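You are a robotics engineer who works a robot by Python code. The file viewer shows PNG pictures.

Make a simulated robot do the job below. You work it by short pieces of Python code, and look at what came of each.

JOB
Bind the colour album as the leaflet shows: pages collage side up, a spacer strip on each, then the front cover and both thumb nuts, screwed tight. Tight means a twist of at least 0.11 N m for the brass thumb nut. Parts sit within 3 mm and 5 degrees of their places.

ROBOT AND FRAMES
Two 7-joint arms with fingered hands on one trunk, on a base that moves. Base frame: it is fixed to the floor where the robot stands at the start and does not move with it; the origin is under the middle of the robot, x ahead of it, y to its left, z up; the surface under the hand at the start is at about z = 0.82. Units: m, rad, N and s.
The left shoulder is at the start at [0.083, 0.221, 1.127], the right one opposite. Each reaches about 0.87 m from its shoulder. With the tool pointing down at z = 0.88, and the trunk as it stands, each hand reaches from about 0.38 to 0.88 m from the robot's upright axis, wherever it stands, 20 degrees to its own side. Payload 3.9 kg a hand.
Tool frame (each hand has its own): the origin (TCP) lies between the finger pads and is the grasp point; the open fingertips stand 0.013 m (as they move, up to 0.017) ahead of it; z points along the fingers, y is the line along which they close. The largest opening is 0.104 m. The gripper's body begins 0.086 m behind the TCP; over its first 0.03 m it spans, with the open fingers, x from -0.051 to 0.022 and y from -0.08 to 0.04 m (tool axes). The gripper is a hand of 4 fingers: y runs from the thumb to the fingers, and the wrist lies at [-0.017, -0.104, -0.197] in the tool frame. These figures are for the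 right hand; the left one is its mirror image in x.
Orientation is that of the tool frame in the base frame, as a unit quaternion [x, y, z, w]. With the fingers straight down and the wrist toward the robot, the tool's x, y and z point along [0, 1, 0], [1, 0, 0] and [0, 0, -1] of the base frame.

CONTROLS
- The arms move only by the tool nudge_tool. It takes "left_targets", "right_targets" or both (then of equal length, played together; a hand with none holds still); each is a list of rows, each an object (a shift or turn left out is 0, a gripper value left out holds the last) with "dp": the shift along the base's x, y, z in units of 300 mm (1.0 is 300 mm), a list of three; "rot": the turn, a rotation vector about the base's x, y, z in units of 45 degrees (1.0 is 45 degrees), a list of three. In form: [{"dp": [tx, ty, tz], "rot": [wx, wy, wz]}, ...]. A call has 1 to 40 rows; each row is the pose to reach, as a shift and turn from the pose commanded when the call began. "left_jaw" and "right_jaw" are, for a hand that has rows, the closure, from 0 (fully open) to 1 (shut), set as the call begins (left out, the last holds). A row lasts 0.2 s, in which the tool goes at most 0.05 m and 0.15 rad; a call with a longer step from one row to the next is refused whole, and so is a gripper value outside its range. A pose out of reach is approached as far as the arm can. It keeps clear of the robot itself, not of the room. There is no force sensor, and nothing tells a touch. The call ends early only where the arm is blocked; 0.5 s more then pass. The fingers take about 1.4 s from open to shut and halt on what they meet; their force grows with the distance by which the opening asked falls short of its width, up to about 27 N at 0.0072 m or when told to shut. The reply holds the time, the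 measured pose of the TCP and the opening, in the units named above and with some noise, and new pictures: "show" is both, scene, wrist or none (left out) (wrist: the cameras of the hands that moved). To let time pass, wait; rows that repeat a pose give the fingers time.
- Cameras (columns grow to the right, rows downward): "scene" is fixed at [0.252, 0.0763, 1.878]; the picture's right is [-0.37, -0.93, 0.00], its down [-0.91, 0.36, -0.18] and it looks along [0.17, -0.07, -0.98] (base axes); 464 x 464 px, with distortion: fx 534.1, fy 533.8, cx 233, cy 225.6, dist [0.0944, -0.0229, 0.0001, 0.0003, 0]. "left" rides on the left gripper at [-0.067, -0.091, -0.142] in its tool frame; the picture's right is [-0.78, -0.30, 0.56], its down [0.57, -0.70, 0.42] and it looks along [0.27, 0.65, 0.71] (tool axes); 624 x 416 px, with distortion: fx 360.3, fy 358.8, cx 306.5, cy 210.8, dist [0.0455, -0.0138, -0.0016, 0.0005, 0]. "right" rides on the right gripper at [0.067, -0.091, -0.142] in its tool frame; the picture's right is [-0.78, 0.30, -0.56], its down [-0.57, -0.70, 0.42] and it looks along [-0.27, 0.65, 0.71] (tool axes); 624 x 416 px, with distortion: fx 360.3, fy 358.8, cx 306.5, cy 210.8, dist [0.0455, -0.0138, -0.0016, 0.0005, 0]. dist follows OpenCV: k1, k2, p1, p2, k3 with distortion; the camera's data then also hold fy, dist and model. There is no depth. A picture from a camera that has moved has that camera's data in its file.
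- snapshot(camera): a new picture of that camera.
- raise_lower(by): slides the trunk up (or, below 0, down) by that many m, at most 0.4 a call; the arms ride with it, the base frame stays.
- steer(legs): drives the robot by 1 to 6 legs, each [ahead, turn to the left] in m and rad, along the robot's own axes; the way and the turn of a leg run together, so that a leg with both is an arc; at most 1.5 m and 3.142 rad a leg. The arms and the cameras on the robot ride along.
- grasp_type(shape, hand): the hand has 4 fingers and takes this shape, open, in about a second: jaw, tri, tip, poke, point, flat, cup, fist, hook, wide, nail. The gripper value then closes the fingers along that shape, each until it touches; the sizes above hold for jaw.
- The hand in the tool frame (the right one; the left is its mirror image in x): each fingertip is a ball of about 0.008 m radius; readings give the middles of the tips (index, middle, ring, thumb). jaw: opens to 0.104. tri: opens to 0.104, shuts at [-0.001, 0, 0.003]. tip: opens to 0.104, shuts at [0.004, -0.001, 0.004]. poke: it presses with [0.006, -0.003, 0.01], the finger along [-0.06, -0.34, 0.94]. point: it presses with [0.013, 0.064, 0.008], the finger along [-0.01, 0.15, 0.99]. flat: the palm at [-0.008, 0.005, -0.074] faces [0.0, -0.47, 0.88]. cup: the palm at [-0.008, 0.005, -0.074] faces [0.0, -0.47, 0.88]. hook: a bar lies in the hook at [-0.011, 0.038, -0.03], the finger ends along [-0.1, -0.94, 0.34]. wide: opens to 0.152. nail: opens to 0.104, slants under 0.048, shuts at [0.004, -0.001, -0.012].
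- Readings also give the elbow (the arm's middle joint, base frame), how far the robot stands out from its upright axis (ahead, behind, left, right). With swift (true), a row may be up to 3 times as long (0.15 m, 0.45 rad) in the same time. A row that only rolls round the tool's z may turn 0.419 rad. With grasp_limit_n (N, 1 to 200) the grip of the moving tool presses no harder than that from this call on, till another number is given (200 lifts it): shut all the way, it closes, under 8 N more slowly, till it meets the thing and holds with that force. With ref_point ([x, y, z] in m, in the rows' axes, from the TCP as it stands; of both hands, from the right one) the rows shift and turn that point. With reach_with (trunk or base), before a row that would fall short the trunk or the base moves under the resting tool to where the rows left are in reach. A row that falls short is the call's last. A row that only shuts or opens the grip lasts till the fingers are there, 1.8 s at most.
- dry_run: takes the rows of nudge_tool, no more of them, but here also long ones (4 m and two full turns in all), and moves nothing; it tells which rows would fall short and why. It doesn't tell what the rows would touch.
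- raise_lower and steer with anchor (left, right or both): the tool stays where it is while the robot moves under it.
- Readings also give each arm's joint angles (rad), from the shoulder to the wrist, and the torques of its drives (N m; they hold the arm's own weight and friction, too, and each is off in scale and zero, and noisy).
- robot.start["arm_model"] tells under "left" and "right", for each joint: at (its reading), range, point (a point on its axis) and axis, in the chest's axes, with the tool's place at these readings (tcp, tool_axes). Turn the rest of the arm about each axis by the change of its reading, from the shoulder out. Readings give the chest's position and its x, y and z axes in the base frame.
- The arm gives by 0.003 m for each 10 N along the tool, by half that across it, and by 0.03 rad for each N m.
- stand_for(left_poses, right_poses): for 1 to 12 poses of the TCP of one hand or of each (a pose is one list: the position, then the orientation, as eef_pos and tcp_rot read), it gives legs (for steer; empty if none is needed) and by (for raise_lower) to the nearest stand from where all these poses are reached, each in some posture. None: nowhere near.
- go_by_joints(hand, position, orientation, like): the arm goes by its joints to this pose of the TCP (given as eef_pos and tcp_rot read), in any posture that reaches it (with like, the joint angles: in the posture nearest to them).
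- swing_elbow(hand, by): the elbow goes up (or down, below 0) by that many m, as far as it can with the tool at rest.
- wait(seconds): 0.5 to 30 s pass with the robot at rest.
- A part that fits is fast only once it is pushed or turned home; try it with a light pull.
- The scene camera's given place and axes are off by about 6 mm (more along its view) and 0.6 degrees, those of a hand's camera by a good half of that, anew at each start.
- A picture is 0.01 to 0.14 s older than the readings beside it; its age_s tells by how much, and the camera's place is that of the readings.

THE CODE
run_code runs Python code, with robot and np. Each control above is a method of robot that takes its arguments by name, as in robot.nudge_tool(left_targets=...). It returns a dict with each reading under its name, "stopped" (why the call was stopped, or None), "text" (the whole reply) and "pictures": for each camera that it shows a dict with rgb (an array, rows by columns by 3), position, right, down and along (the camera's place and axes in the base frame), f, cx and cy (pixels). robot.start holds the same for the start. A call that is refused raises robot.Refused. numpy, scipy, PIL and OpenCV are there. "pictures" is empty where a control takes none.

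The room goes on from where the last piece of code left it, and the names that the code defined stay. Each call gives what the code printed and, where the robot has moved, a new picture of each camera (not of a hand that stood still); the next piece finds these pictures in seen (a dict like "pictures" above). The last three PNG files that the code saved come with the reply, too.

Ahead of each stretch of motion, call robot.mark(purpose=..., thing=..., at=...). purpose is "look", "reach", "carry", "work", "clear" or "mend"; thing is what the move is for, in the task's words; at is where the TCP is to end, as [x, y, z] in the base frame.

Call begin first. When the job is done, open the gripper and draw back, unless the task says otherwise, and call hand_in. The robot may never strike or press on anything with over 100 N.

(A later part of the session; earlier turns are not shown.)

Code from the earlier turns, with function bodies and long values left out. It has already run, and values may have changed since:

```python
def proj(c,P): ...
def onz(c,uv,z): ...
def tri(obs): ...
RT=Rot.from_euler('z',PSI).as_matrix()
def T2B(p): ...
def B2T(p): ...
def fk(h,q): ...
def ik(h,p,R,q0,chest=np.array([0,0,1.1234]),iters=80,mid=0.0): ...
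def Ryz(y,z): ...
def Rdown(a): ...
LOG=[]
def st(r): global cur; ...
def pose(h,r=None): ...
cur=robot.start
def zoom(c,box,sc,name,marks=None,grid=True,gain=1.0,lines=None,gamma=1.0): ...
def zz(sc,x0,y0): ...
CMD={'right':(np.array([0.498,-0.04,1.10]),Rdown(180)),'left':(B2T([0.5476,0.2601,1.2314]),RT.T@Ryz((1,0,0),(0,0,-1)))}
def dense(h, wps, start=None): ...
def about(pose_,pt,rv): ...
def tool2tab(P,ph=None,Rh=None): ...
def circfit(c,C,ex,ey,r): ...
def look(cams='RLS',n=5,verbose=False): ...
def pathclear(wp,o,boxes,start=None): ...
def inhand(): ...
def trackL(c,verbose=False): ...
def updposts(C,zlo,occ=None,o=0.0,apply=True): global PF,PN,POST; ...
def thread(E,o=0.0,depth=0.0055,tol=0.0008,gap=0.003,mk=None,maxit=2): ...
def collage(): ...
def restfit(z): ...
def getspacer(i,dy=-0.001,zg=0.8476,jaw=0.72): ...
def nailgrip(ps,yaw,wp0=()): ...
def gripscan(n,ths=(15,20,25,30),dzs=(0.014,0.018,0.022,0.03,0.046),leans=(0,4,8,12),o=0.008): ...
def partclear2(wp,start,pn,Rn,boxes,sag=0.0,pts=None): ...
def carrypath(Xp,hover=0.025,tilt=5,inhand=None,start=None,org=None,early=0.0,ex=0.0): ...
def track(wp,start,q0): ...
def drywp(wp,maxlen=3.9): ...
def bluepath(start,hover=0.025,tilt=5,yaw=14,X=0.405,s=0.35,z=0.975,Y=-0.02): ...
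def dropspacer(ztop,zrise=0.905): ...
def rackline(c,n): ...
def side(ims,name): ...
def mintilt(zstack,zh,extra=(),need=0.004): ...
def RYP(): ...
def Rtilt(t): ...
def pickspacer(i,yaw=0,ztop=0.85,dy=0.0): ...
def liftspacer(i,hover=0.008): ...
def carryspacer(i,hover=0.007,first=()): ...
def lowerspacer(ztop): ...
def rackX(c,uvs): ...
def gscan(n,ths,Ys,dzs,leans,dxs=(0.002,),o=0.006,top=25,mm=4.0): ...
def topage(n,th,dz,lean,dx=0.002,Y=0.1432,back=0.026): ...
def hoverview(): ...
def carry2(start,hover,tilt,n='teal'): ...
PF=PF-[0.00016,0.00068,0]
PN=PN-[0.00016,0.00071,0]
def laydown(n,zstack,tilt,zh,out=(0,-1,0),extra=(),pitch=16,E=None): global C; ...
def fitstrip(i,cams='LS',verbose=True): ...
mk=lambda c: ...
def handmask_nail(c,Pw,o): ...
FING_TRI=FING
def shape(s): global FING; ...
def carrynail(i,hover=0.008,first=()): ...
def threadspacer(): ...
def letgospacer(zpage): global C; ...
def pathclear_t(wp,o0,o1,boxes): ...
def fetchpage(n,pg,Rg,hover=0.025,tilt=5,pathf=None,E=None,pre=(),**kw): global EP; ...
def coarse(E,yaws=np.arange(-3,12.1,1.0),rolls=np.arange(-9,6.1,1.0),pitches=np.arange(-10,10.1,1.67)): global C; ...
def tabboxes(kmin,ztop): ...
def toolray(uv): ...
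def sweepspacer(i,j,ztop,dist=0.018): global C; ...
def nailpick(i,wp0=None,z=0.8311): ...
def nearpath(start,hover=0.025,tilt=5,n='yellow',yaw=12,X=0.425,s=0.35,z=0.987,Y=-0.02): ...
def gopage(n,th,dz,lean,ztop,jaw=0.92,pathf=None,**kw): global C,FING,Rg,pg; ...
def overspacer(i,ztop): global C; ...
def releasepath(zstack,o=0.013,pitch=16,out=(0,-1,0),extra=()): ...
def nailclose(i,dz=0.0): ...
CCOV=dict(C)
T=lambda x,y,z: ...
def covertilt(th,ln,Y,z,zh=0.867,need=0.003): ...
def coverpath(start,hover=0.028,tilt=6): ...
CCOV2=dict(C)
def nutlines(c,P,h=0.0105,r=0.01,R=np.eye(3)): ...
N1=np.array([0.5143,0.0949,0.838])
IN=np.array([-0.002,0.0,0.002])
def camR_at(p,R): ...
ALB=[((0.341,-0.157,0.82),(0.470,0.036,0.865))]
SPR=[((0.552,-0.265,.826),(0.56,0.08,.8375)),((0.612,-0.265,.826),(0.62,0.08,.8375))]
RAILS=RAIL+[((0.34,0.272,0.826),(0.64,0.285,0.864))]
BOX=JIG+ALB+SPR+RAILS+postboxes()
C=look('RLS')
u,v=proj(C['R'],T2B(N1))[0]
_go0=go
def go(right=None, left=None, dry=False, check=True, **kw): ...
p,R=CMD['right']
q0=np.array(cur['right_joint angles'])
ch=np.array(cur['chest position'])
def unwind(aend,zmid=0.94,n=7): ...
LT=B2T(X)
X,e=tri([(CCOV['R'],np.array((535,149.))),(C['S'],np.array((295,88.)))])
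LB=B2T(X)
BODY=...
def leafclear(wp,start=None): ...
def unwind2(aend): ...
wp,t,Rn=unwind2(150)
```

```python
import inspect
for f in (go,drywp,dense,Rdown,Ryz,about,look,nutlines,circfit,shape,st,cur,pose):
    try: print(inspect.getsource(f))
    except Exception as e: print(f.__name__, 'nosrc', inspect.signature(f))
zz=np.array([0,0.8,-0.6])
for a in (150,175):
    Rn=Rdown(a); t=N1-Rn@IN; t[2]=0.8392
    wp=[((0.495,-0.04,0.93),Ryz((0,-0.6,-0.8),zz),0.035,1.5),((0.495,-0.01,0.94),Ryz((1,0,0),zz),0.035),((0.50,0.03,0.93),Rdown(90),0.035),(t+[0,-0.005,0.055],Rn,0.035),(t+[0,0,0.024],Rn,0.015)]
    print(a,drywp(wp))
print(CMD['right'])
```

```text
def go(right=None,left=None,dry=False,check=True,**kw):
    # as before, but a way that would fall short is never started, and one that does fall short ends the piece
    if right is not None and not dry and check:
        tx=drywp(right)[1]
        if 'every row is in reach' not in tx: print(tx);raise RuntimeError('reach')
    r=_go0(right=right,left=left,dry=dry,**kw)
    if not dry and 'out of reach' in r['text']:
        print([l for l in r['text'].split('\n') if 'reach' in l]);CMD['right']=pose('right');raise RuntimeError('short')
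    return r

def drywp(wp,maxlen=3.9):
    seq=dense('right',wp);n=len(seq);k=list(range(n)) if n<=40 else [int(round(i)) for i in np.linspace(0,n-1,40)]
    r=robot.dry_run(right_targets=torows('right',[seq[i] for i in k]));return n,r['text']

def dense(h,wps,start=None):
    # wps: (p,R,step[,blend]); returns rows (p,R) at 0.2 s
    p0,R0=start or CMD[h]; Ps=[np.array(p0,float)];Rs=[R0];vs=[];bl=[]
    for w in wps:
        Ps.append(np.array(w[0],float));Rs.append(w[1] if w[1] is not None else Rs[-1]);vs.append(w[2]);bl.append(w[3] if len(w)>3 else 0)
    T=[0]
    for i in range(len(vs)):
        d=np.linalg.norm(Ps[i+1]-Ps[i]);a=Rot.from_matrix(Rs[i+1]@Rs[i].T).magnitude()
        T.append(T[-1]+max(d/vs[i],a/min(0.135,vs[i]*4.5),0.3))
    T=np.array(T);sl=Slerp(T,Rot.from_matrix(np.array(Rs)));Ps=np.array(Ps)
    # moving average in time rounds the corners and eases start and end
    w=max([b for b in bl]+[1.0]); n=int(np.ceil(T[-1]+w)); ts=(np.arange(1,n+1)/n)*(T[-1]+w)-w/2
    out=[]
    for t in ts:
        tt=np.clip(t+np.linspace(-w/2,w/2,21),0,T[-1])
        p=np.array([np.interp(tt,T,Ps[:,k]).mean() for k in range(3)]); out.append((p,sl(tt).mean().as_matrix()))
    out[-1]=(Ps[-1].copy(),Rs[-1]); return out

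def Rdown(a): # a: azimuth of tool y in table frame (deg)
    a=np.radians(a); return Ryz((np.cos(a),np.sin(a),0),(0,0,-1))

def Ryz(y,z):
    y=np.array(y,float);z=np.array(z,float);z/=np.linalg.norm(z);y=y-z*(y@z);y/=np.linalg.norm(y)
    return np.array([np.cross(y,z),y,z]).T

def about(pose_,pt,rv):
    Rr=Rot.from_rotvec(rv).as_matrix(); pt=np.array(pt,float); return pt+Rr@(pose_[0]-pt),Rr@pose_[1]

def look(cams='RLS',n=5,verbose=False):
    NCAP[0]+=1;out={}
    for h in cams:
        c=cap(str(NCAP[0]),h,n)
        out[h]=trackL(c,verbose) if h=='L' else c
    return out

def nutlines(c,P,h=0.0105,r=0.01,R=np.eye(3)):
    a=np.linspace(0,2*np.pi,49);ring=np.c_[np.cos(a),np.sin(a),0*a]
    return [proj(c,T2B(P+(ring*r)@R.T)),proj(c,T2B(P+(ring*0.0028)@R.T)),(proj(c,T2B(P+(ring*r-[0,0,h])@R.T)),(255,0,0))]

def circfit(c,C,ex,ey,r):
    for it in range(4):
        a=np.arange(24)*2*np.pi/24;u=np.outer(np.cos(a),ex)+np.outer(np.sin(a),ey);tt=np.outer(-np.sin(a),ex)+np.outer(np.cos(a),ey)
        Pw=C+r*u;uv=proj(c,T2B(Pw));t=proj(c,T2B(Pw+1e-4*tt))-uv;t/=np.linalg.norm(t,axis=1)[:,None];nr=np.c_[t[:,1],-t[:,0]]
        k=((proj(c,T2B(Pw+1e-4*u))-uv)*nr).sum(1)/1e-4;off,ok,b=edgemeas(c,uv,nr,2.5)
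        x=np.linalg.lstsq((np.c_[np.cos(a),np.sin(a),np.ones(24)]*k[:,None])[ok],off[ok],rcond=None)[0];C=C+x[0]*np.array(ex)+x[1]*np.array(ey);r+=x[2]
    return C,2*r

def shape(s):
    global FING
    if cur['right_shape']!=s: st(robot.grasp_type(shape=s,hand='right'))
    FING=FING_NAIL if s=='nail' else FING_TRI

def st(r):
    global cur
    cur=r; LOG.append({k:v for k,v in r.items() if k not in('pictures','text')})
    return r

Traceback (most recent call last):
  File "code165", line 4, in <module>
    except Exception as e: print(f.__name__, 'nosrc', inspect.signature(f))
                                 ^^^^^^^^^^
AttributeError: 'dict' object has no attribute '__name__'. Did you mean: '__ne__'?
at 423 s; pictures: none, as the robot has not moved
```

```python
zz=np.array([0,0.8,-0.6])
for a in (150,175):
    Rn=Rdown(a); t=N1-Rn@IN; t[2]=0.8392
    wp=[((0.495,-0.04,0.93),Ryz((0,-0.6,-0.8),zz),0.035,1.5),((0.495,-0.01,0.94),Ryz((1,0,0),zz),0.035),((0.50,0.03,0.93),Rdown(90),0.035),(t+[0,-0.005,0.055],Rn,0.035),(t+[0,0,0.024],Rn,0.015)]
    print(a,drywp(wp))
print(CMD['right']); print(ALB,SPR,RAILS,BOX)
print({k:v for k,v in cur.items() if k not in ('pictures','text')})
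```

```text
150 (44, 'every row is in reach\nright fingertips at the last pose, as now bent (base frame): [[0.496, -0.05, 0.86], [0.51, -0.036, 0.86], [0.545, -0.045, 0.918], [0.534, -0.078, 0.861]]')
175 (47, 'every row is in reach\nright fingertips at the last pose, as now bent (base frame): [[0.494, -0.061, 0.86], [0.502, -0.042, 0.86], [0.537, -0.036, 0.918], [0.541, -0.07, 0.861]]')
(array([ 0.4976, -0.045 ,  0.9178]), array([[ 0.6433, -0.7557,  0.1226],
       [-0.7043, -0.5214,  0.4818],
       [-0.3002, -0.3963, -0.8676]]))
[((0.341, -0.157, 0.82), (0.47, 0.036, 0.865))] [((0.552, -0.265, 0.826), (0.56, 0.08, 0.8375)), ((0.612, -0.265, 0.826), (0.62, 0.08, 0.8375))] [((0.34, 0.142, 0.826), (0.64, 0.15, 0.864)), ((0.34, 0.272, 0.826), (0.64, 0.285, 0.864))] [((0.3, -0.3, 0.8), (0.68, 0.34, 0.8262)), ((0.332, -0.1525, 0.82), (0.48, 0.045, 0.8345)), ((0.341, -0.157, 0.82), (0.47, 0.036, 0.865)), ((0.552, -0.265, 0.826), (0.56, 0.08, 0.8375)), ((0.612, -0.265, 0.826), (0.62, 0.08, 0.8375)), ((0.34, 0.142, 0.826), (0.64, 0.15, 0.864)), ((0.34, 0.272, 0.826), (0.64, 0.285, 0.864)), ((np.float64(0.43773573653641734), np.float64(0.01818377069775542), 0.83), (np.float64(0.44273573653641735), np.float64(0.02318377069775542), 0.873)), ((np.float64(0.3676177434004262), np.float64(0.017834208828580722), 0.83), (np.float64(0.3726177434004262), np.float64(0.02283420882858072), 0.873))]
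{'stopped': None, 't': 422.8, 'left_eef_pos': [0.4293, 0.0813, 1.0763], 'left_tcp_rot': [0.298, 0.769, -0.556, -0.107], 'left_opening': 0.0059, 'left_shape': 'jaw', 'left_fingertips': [[-0.008, 0.0094, 0.004], [0.0115, 0.0109, 0.0037], [0.0305, 0.0109, 0.001], [0.0002, -0.01, 0.0029]], 'left_joint angles': [0.52, 0.998, -0.407, 2.175, 1.726, -1.595, 1.941], 'left_joint torques': [14.32, 8.07, 11.93, 2.91, -0.48, 0.38, -0.11], 'left_elbow': [0.2163, 0.4459, 1.1497], 'right_eef_pos': [0.4624, -0.1892, 0.9178], 'right_tcp_rot': [0.799, -0.544, -0.013, -0.257], 'right_opening': 0.0279, 'right_shape': 'tri', 'right_fingertips': [[0.009, 0.0237, 0.0037], [-0.0106, 0.0229, 0.0051], [-0.0302, -0.0074, -0.0539], [0.0, -0.0238, 0.0029]], 'right_joint angles': [2.079, 0.761, -2.56, 1.887, 2.761, -0.714, 3.012], 'right_joint torques': [13.77, 5.47, 2.32, -3.3, -0.39, -0.2, -0.05], 'right_elbow': [0.3328, -0.2893, 1.4379], 'right hand out of reach, approached as far as the arm can': 'row 11 (row 11: joint 3, 7 at its end (1 is at the shoulder); short by 0.018 m and 0.14 rad)', "right joints allow a turn about the tool's z of": [0.0, 0.0], 'trunk travel left (down, up)': [-0.725, 0.215], 'robot x, y, heading': [0.0017, -0.0023, -0.002], 'stands out': [0.557, 0.235, 0.524, 0.36], 'chest position': [0.0, -0.0013, 1.2725], 'chest axes': [[1.0, -0.0001, 0.0005], [0.0001, 1.0, 0.0009], [-0.0005, -0.0009, 1.0]]}
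at 423 s; pictures: scene
```

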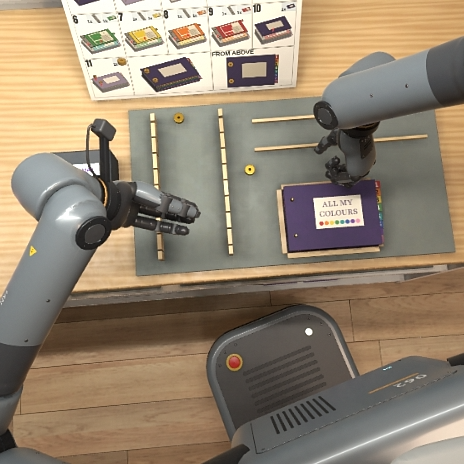

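```python
Rn=Rdown(175); t=N1-Rn@IN; t[2]=0.8392
wp=[((0.495,-0.04,0.93),Ryz((0,-0.6,-0.8),zz),0.035,1.5),((0.495,-0.01,0.94),Ryz((1,0,0),zz),0.035),((0.50,0.03,0.93),Rdown(90),0.035),(t+[0,-0.005,0.055],Rn,0.035),(t+[0,0,0.024],Rn,0.015)]
print(leafclear(wp))
robot.mark(purpose='mend',thing='unwind the wrist on the way to the first thumb nut',at=[float(x) for x in T2B(t+[0,0,0.024])])
r=go(right=wp)
C=look('RLS')
u=proj(C['R'],T2B(N1[None]))[0]; print(u)
zoom(C['R'],(u[0]-50,u[1]-50,u[0]+50,u[1]+50),8,'a.png',lines=nutlines(C['R'],N1,0.011,0.00925))
```

```text
130
right 47 rows t 433.3 at [0.5138 0.0951 0.864 ] err mm [-0.3  2.2  0.8] mrad [1. 2. 1.] open 0.0279 q [ 1.14  0.44 -1.41  0.74 -1.18  1.59  0.81] elbow [ 0.42 -0.15  1.17]
[274.6441 300.6527]
at 433 s; pictures: scene, right, a.png
```

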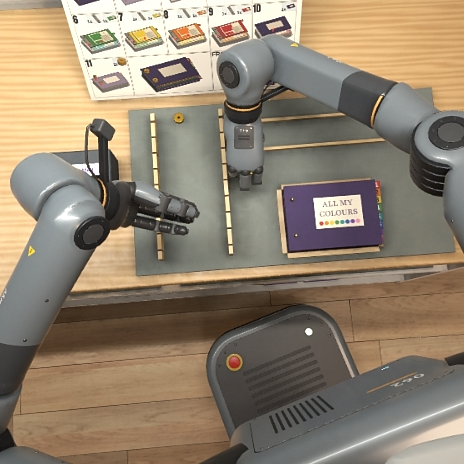

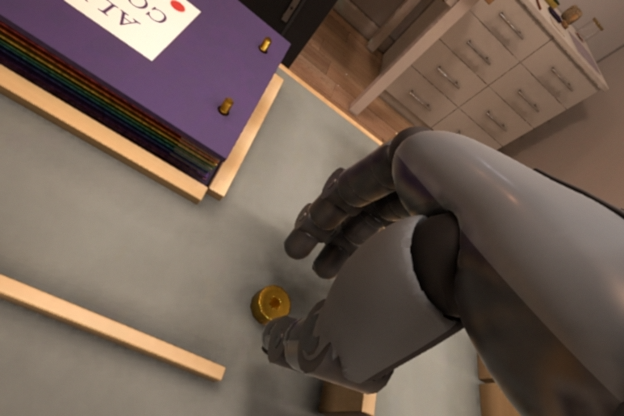

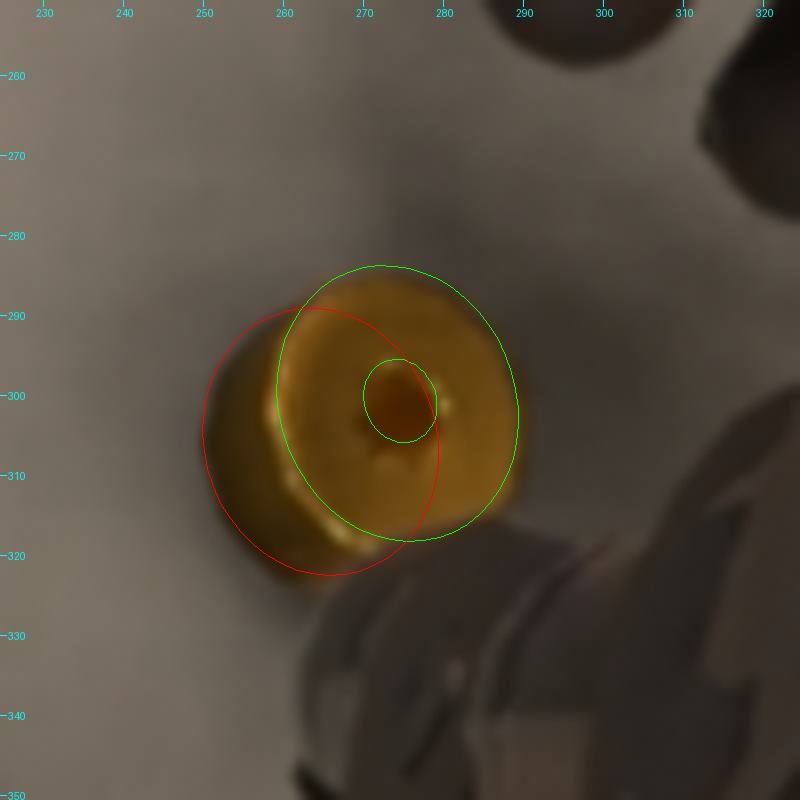

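```python
c=C['R']
for z in (0.837,0.838,0.839):
    print(z,onz(c,(274.3,302.3),z), )
for h in 'LS':
    u=proj(C[h],T2B(N1[None]))[0]; print(h,u)
u=proj(C['L'],T2B(N1[None]))[0]
side([zoom(C['L'],(u[0]-60,u[1]-60,u[0]+60,u[1]+60),6,None,lines=nutlines(C['L'],N1,0.011,0.00925)),zoom(c,(245,275,305,335),12,None,gamma=0.7)],'a.png')
print(cur['right_fingertips'],pose('right'))
```

```text
0.837 [[ 0.5201 -0.06    0.837 ]]
0.838 [[ 0.5204 -0.0605  0.838 ]]
0.839 [[ 0.5207 -0.0611  0.839 ]]
L [405.4495 102.7426]
S [249.3913 169.1552]
[[0.009, 0.0237, 0.0037], [-0.0106, 0.0229, 0.0051], [-0.0302, -0.0074, -0.0539], [0.0, -0.0238, 0.0029]] (array([0.5138, 0.0951, 0.864 ]), array([[-0.086 , -0.9963, -0.0016],
       [-0.9963,  0.086 ,  0.0013],
       [-0.0011,  0.0017, -1.    ]]))
at 433 s; pictures: a.png
```

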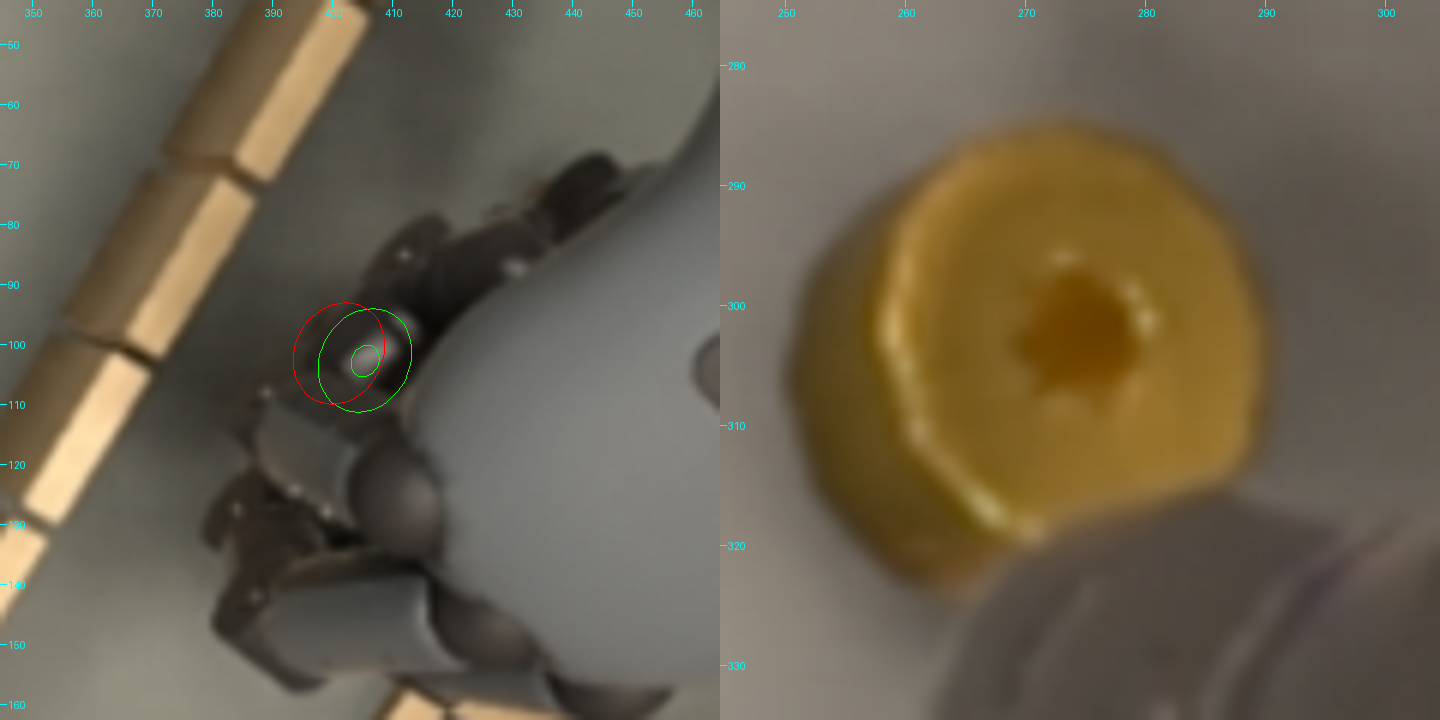

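```python
N1=B2T(onz(c,(274.2,302.3),0.838)[0]); print(N1)
t=N1-Rn@IN; t[2]=0.8392; print(t,CMD['right'][0])
robot.mark(purpose='reach',thing='first thumb nut',at=[float(x) for x in T2B(t)])
r=go(right=[(t,Rn,0.008)])
C=look('R'); c=C['R']
u=proj(c,T2B(N1[None]))[0]; print(u)
zoom(c,(u[0]-60,u[1]-60,u[0]+60,u[1]+60),7,'a.png',lines=nutlines(c,N1,0.011,0.00925),gamma=0.7)
p,R=pose('right'); print('nut in tool',R.T@(N1-p), cur['right_fingertips'],cur['right_joint torques'])
```

```text
[0.5153 0.0949 0.838 ]
[0.5151 0.093  0.8392] [0.5141 0.0929 0.8632]
right 5 rows t 434.6 at [0.5142 0.0948 0.8422] err mm [-0.8  1.9  3. ] mrad [ 2. -1. -2.] open 0.028 q [ 1.12  0.39 -1.42  0.65 -1.18  1.58  0.75] elbow [ 0.41 -0.14  1.16]
[297.4267 292.0161]
nut in tool [-0.0002 -0.001   0.0042] [[0.009, 0.0237, 0.0037], [-0.0106, 0.0229, 0.0051], [-0.0302, -0.0074, -0.0539], [0.0, -0.0238, 0.0029]] [15.94, 5.26, 3.35, -0.64, 1.03, 0.34, -0.07]
at 435 s; pictures: scene, right, a.png
```

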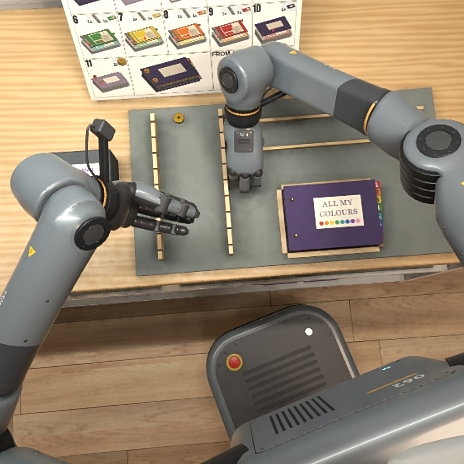

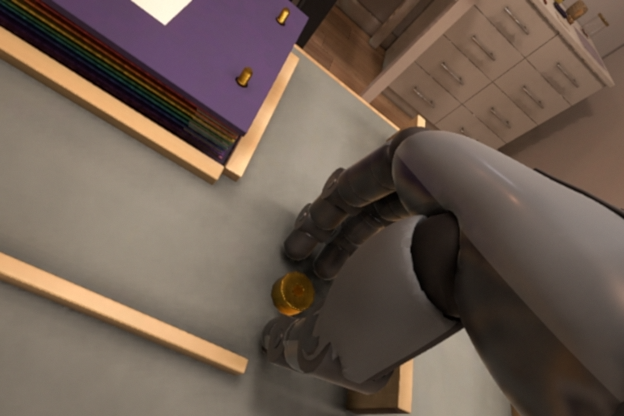

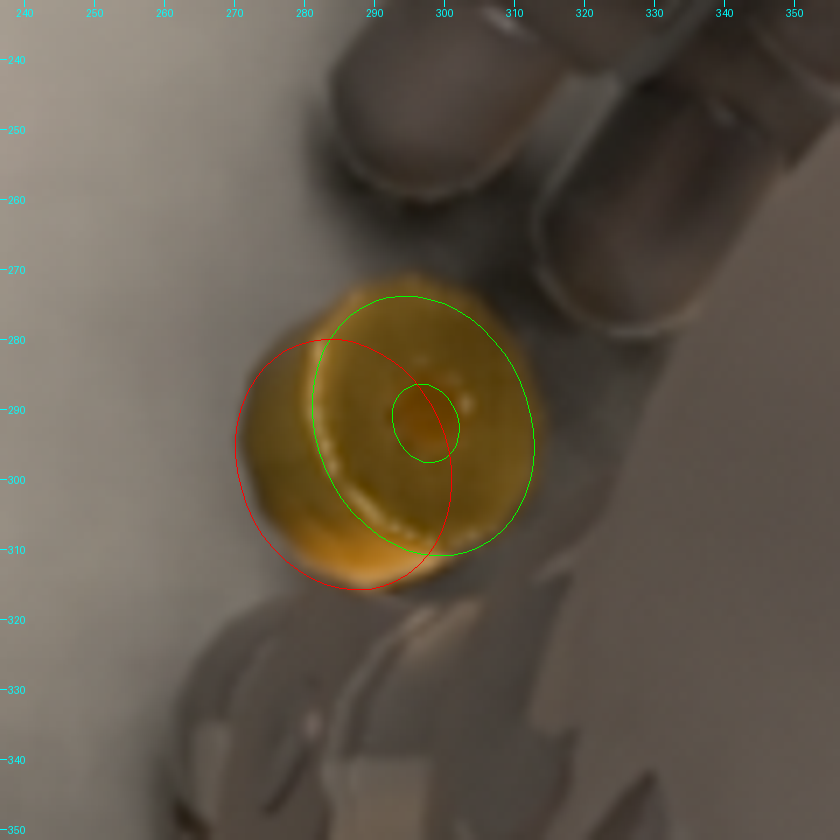

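```python
r=robot.snapshot(camera='right'); print(r['text'][:1500])
for L in LOG[-6:]: print(L['t'],B2T(L['right_eef_pos']),L['right_joint torques'],L['chest position'])
```

```text
taken
414.2 [ 0.4489 -0.126   0.8998] [5.01, 13.81, 5.63, 1.74, -0.02, 0.33, -0.09] [0.0008, -0.0001, 1.2737]
417.4 [ 0.4491 -0.1881  0.8974] [4.62, 13.18, 5.41, 0.68, -0.56, 0.16, -0.08] [0.0006, -0.0001, 1.2735]
422.8 [ 0.4976 -0.045   0.9178] [13.77, 5.47, 2.32, -3.3, -0.39, -0.2, -0.05] [0.0, -0.0013, 1.2725]
431.6 [0.5092 0.068  0.9069] [16.05, 7.31, 6.24, 0.04, 1.88, 0.45, -0.07] [-0.0, -0.0001, 1.2705]
433.3 [0.5138 0.0951 0.864 ] [16.72, 6.87, 4.31, -0.31, 1.51, 0.61, 0.03] [0.0005, 0.0004, 1.2705]
434.6 [0.5142 0.0948 0.8422] [15.94, 5.26, 3.35, -0.64, 1.03, 0.34, -0.07] [-0.0003, 0.0002, 1.2706]
at 435 s; pictures: none, as the robot has not moved
```

```python
t2=t+[-0.0005,0,-0.0012]
r=go(right=[(t2,Rn,0.008)],right_jaw=1.0,grasp_limit_n=14,hold=4)
C=look('R'); c=C['R']
p,R=pose('right')
u=proj(c,T2B(N1[None]))[0]; print(u)
zoom(c,(u[0]-60,u[1]-60,u[0]+60,u[1]+60),7,'a.png',lines=nutlines(c,N1,0.011,0.00925),gamma=0.7)
print('nut in tool',R.T@(N1-p), cur['right_fingertips'],cur['right_joint torques'])
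```

```text
right 6 rows t 436.3 at [0.5146 0.0942 0.8396] err mm [0.  1.3 1.6] mrad [ 2. -1.  1.] open 0.0071 q [ 1.12  0.39 -1.42  0.65 -1.18  1.58  0.75] elbow [ 0.41 -0.14  1.16]
[297.2661 291.8698]
nut in tool [-0.0008 -0.0006  0.0016] [[0.0073, 0.0074, 0.0031], [-0.0108, 0.0088, 0.0026], [-0.031, -0.0072, -0.0592], [-0.0001, -0.0111, 0.0024]] [14.85, 5.15, 3.22, -0.76, 1.09, 0.35, -0.08]
at 436 s; pictures: scene, right, a.png
```

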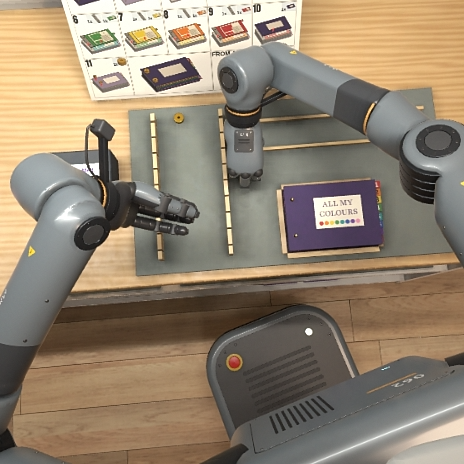

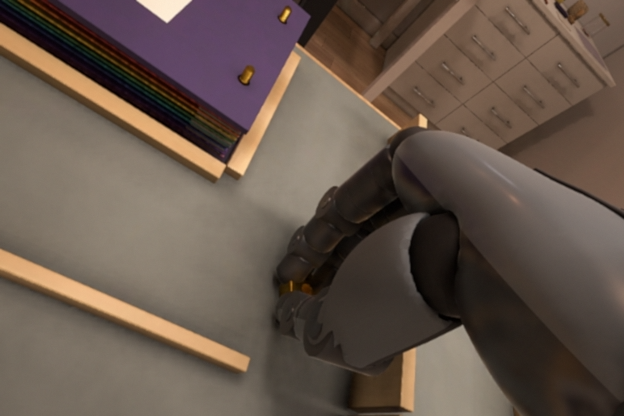

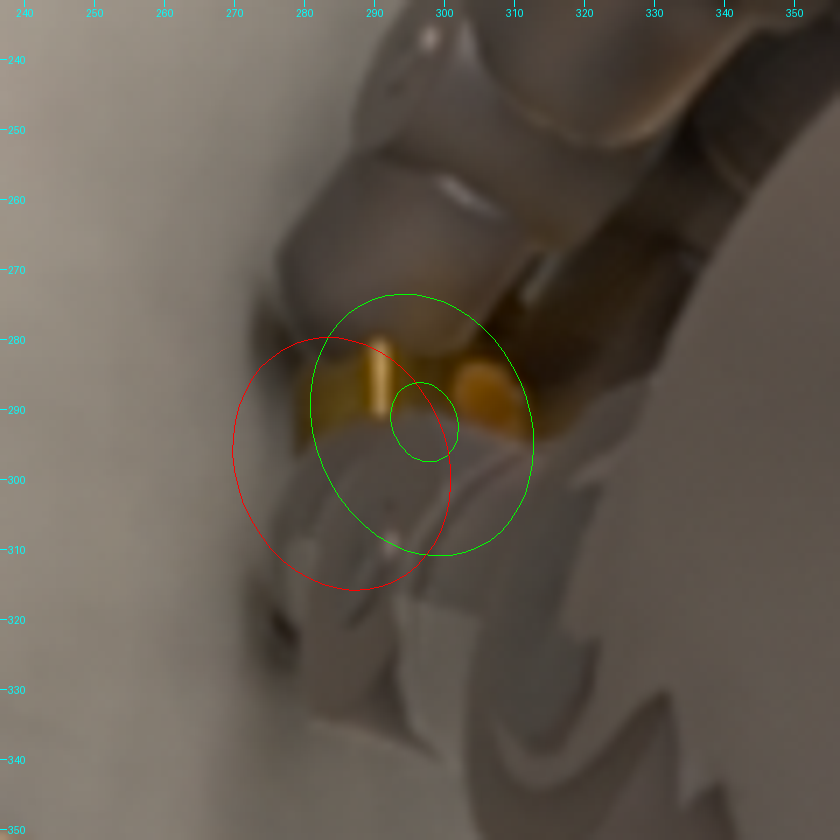

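```python
C=look('RLS',n=10); c=C['R']
u=proj(C['L'],T2B(N1[None]))[0]; us=proj(C['S'],T2B(N1[None]))[0]
zoom(c,(260,250,340,330),12,'a.png',gamma=0.55)
side([zoom(C['L'],(u[0]-60,u[1]-60,u[0]+60,u[1]+60),6,None,gamma=0.7),zoom(C['S'],(us[0]-30,us[1]-30,us[0]+30,us[1]+30),12,None,gamma=0.7)],'b.png')
print(FING_TRI if not callable(FING_TRI) else 'f')
```

```text
{'i': [(0.008, 0.0148, 0.004, 0.008), (0.009, 0.0222, -0.009, 0.0085), (0.011, 0.0303, -0.033, 0.009), (0.012, 0.029, -0.083, 0.011)], 'm': [(-0.0105, 0.0132, 0.0033, 0.008), (-0.0105, 0.026, -0.008, 0.0085), (-0.011, 0.039, -0.032, 0.009), (-0.011, 0.031, -0.082, 0.011)], 'r': [(-0.03, -0.006, -0.056, 0.008), (-0.031, -0.002, -0.038, 0.0085), (-0.033, 0.021, -0.039, 0.009), (-0.035, 0.027, -0.085, 0.011)], 't': [(0, -0.0165, 0.003, 0.008), (0.001, -0.0265, -0.0155, 0.009), (0.003, -0.038, -0.049, 0.0105), (0.005, -0.028, -0.095, 0.015)]}
at 436 s; pictures: a.png, b.png
```

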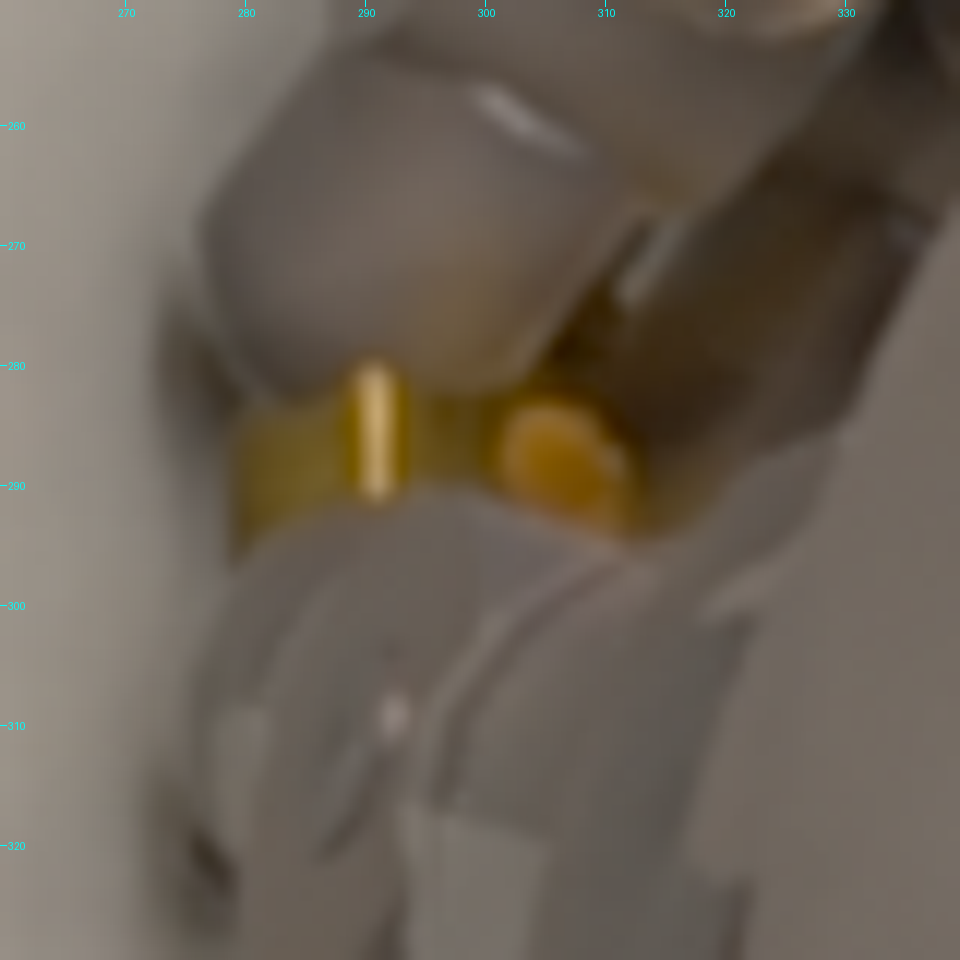

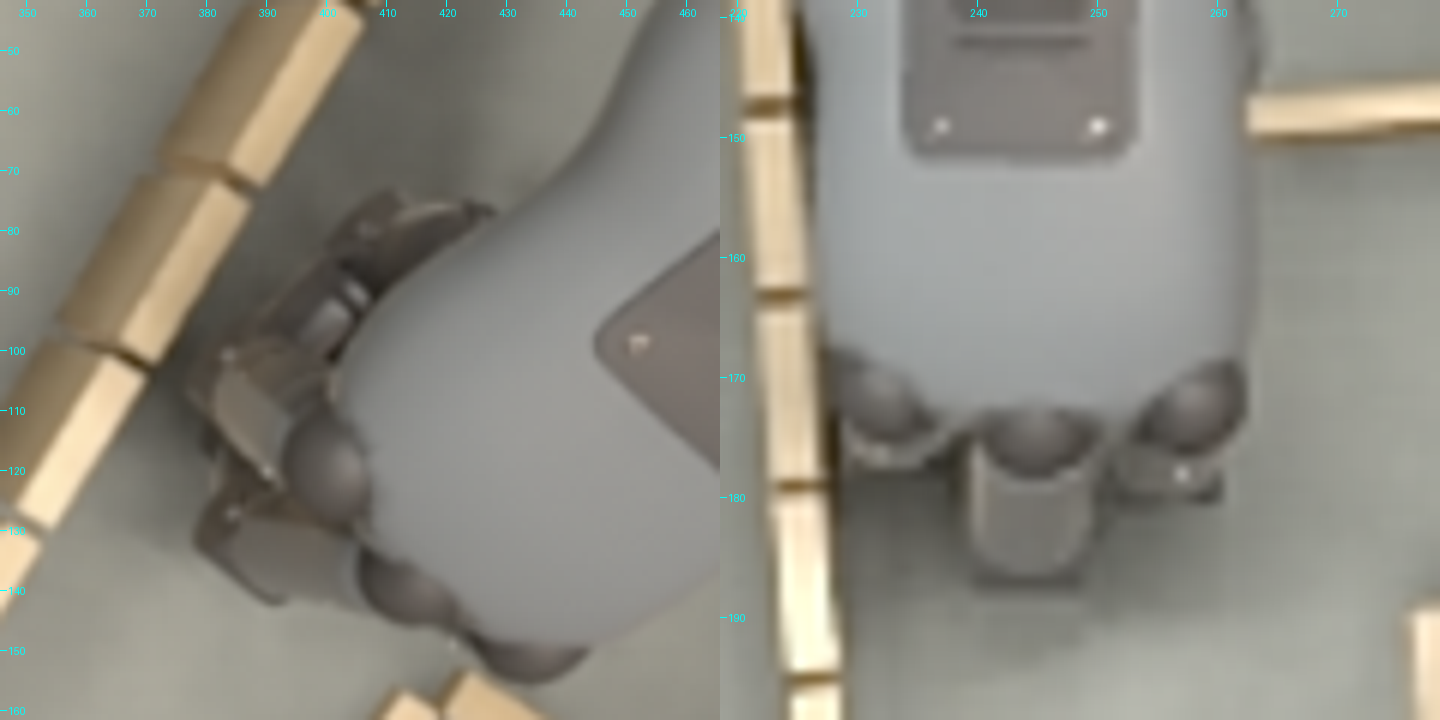

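```python
prev=None
for L in LOG:
    key=(L['right_shape'],round(L['right_opening'],3))
    if key!=prev and L['right_shape'] in('tri','jaw') and L['right_opening']<0.035:
        f=np.array(L['right_fingertips']); print(L['t'],L['right_shape'],L['right_opening'],np.round(f[[0,1,3]]*1e3,1).tolist())
    prev=key
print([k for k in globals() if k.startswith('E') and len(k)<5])
p,R=pose('right'); f=np.array(cur['right_fingertips'])
def balls(c,f,p,R,r=0.008):
    out=[];cp=B2T(c['position'])
    for x in f:
        P=p+R@x;d=P-cp;d/=np.linalg.norm(d);e1=np.cross(d,[0,0,1.]);e1/=np.linalg.norm(e1);e2=np.cross(d,e1);a=np.linspace(0,2*np.pi,37)
        out.append((proj(c,T2B(P+r*(np.outer(np.cos(a),e1)+np.outer(np.sin(a),e2)))),(0,200,255)))
    return out
zoom(c,(250,230,360,340),9,'a.png',gamma=0.55,lines=balls(c,f[[0,1,3]],p,R))
zoom(c,(220,0,320,100),8,'b.png',marks=[tuple(proj(c,T2B(np.array([[P[0],P[1],z]])))[0]) for P in (PF,PN) for z in (0.872,0.8647)])
```

```text
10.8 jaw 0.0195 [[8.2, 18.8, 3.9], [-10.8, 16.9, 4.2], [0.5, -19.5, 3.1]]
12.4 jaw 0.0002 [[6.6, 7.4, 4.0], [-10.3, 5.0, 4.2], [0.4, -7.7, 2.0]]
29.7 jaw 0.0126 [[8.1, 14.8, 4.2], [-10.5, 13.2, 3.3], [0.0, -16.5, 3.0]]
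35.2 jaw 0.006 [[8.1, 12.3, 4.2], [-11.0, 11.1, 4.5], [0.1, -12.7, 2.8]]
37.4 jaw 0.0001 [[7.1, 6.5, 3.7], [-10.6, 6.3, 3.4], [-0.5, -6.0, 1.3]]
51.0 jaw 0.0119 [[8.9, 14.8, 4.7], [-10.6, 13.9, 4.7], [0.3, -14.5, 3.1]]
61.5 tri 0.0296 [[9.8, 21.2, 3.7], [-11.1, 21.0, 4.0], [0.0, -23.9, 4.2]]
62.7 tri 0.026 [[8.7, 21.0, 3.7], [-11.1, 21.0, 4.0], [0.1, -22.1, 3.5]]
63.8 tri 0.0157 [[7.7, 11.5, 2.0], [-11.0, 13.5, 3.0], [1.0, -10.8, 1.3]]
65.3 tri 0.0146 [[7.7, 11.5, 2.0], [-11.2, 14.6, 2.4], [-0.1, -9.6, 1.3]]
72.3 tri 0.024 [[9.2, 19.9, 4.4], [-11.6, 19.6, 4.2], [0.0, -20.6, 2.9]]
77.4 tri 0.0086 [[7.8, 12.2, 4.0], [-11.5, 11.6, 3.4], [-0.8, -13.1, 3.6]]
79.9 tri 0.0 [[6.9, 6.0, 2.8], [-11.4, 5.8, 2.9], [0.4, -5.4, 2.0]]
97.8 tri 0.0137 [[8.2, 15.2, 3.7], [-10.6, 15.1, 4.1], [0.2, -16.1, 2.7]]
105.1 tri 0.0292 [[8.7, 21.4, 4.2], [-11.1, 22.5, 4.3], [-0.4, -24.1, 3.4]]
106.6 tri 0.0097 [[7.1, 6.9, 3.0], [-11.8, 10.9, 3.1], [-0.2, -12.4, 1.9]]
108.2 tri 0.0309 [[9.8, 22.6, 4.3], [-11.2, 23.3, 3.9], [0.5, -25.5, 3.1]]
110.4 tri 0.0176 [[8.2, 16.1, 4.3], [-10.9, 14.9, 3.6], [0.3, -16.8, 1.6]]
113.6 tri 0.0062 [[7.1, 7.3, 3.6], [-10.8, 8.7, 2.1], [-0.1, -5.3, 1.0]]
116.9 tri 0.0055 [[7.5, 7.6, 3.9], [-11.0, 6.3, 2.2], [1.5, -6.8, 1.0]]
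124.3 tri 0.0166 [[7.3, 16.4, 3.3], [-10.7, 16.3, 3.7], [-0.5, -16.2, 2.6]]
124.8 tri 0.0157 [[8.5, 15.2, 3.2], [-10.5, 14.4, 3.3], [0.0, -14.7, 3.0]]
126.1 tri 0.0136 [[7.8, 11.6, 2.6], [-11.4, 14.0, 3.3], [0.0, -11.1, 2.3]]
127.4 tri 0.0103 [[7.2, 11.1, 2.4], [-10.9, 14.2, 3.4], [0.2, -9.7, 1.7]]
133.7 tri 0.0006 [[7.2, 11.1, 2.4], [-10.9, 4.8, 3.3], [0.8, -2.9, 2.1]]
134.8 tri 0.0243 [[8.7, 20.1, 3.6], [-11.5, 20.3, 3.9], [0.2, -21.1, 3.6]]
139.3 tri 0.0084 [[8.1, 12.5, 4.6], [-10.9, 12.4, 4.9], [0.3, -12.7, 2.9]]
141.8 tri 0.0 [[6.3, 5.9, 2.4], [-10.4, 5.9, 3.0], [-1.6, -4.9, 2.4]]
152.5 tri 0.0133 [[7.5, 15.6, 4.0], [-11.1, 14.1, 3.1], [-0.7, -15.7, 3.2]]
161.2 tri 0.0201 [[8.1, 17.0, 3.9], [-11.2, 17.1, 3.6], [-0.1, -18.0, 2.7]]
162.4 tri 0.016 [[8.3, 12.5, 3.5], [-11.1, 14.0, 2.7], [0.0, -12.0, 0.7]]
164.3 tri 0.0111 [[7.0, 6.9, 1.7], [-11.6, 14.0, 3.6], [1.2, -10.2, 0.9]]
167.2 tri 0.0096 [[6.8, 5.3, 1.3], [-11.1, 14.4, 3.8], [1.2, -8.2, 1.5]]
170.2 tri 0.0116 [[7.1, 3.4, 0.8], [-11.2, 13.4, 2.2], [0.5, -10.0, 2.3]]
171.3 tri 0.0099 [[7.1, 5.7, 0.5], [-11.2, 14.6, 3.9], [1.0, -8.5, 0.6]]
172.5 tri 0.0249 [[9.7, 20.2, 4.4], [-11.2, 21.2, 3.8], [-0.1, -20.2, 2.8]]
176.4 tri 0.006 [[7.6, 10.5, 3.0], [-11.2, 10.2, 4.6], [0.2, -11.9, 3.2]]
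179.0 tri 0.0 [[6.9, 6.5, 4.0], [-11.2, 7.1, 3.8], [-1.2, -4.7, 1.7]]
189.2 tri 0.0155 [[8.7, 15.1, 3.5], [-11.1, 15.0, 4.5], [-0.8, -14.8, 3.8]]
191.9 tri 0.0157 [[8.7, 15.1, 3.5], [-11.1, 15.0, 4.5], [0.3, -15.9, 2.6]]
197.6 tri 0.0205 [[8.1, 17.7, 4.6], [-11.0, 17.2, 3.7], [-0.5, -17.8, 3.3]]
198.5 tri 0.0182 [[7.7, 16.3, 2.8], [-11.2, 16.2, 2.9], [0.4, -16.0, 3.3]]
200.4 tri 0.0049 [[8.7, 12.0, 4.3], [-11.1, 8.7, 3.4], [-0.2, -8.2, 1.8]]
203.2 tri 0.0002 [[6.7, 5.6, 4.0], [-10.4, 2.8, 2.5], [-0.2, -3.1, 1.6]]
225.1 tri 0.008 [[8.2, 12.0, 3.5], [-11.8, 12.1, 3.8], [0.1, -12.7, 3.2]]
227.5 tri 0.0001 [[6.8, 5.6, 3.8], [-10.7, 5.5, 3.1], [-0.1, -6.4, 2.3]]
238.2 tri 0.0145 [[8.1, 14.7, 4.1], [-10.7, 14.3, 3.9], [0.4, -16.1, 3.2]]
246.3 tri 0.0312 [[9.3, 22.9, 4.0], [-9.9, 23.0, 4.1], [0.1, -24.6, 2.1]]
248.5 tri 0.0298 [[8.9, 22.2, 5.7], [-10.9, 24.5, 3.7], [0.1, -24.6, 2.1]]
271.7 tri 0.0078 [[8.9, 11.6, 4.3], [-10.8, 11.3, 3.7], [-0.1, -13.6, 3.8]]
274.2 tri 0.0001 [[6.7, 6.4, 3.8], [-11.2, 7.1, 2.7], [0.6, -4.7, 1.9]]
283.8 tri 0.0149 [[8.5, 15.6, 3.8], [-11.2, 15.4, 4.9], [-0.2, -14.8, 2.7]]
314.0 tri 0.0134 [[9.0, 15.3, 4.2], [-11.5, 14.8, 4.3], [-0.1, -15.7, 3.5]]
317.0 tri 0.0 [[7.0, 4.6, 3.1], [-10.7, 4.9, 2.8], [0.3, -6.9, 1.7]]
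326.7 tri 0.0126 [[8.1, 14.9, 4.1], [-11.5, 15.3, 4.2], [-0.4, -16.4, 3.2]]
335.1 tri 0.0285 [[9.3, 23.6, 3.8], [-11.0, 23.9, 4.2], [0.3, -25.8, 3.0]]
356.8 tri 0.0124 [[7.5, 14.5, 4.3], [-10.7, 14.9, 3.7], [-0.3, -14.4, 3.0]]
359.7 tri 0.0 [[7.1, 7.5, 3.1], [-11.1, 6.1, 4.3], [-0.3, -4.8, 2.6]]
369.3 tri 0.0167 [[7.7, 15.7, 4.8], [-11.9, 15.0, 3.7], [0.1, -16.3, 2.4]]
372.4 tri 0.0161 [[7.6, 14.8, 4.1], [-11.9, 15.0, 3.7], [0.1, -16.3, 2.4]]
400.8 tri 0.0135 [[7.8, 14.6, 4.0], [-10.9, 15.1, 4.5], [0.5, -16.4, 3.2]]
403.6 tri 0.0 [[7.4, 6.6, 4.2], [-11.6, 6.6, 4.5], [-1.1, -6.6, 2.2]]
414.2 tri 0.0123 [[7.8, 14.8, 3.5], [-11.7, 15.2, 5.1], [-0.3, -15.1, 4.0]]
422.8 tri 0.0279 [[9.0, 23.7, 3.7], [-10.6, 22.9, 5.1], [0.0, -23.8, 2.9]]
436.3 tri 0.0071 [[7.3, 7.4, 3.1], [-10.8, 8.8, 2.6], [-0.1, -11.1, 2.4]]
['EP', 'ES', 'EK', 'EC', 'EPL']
at 436 s; pictures: a.png, b.png
```

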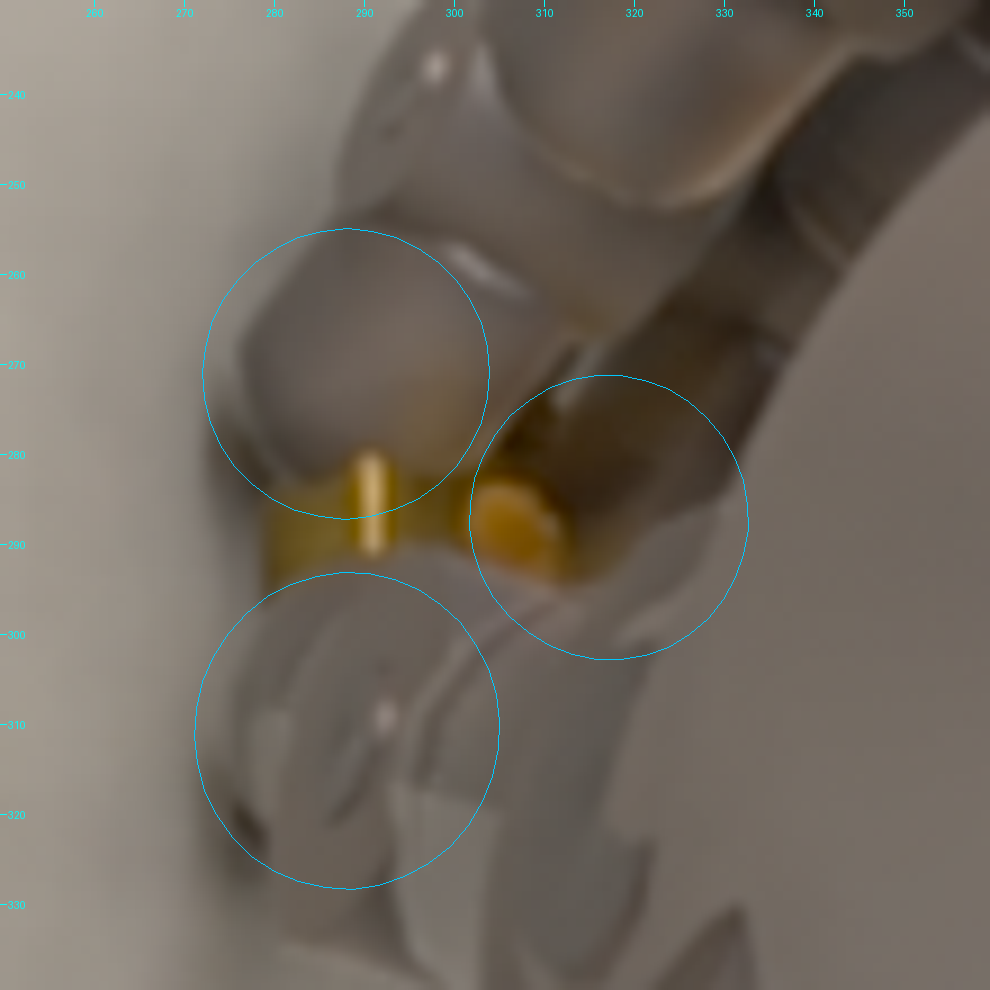

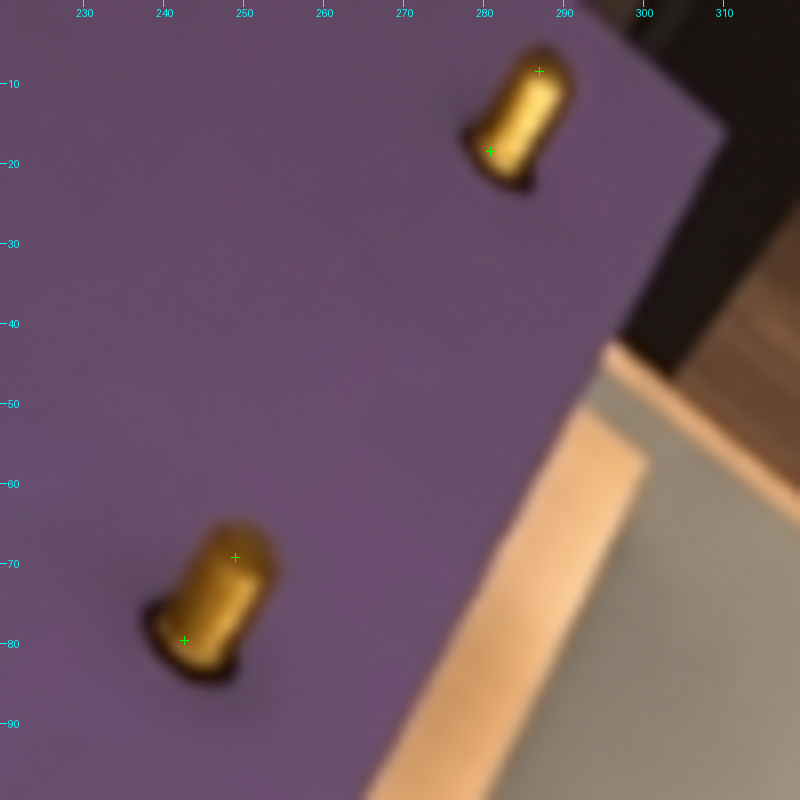

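```python
robot.mark(purpose='mend',thing='first thumb nut, rolled on edge in the pinch',at=[float(x) for x in T2B(CMD['right'][0])])
r=go(right=[(CMD['right'][0],None,0.02)],right_jaw=0.58,grasp_limit_n=5,hold=2)
C=look('R',n=10); c=C['R']; p,R=pose('right'); f=np.array(cur['right_fingertips']); print(f)
zoom(c,(245,240,345,340),10,'a.png',gamma=0.6)
```

```text
right 4 rows t 438.6 at [0.5144 0.0942 0.8409] err mm [-0.2  1.3  2.9] mrad [ 3.  0. -2.] open 0.0492 q [ 1.12  0.39 -1.42  0.65 -1.18  1.58  0.75] elbow [ 0.41 -0.14  1.16]
[[ 0.0105  0.0352  0.0036]
 [-0.0117  0.0293  0.0039]
 [-0.0307 -0.0074 -0.0533]
 [ 0.     -0.033   0.003 ]]
at 439 s; pictures: scene, right, a.png
```

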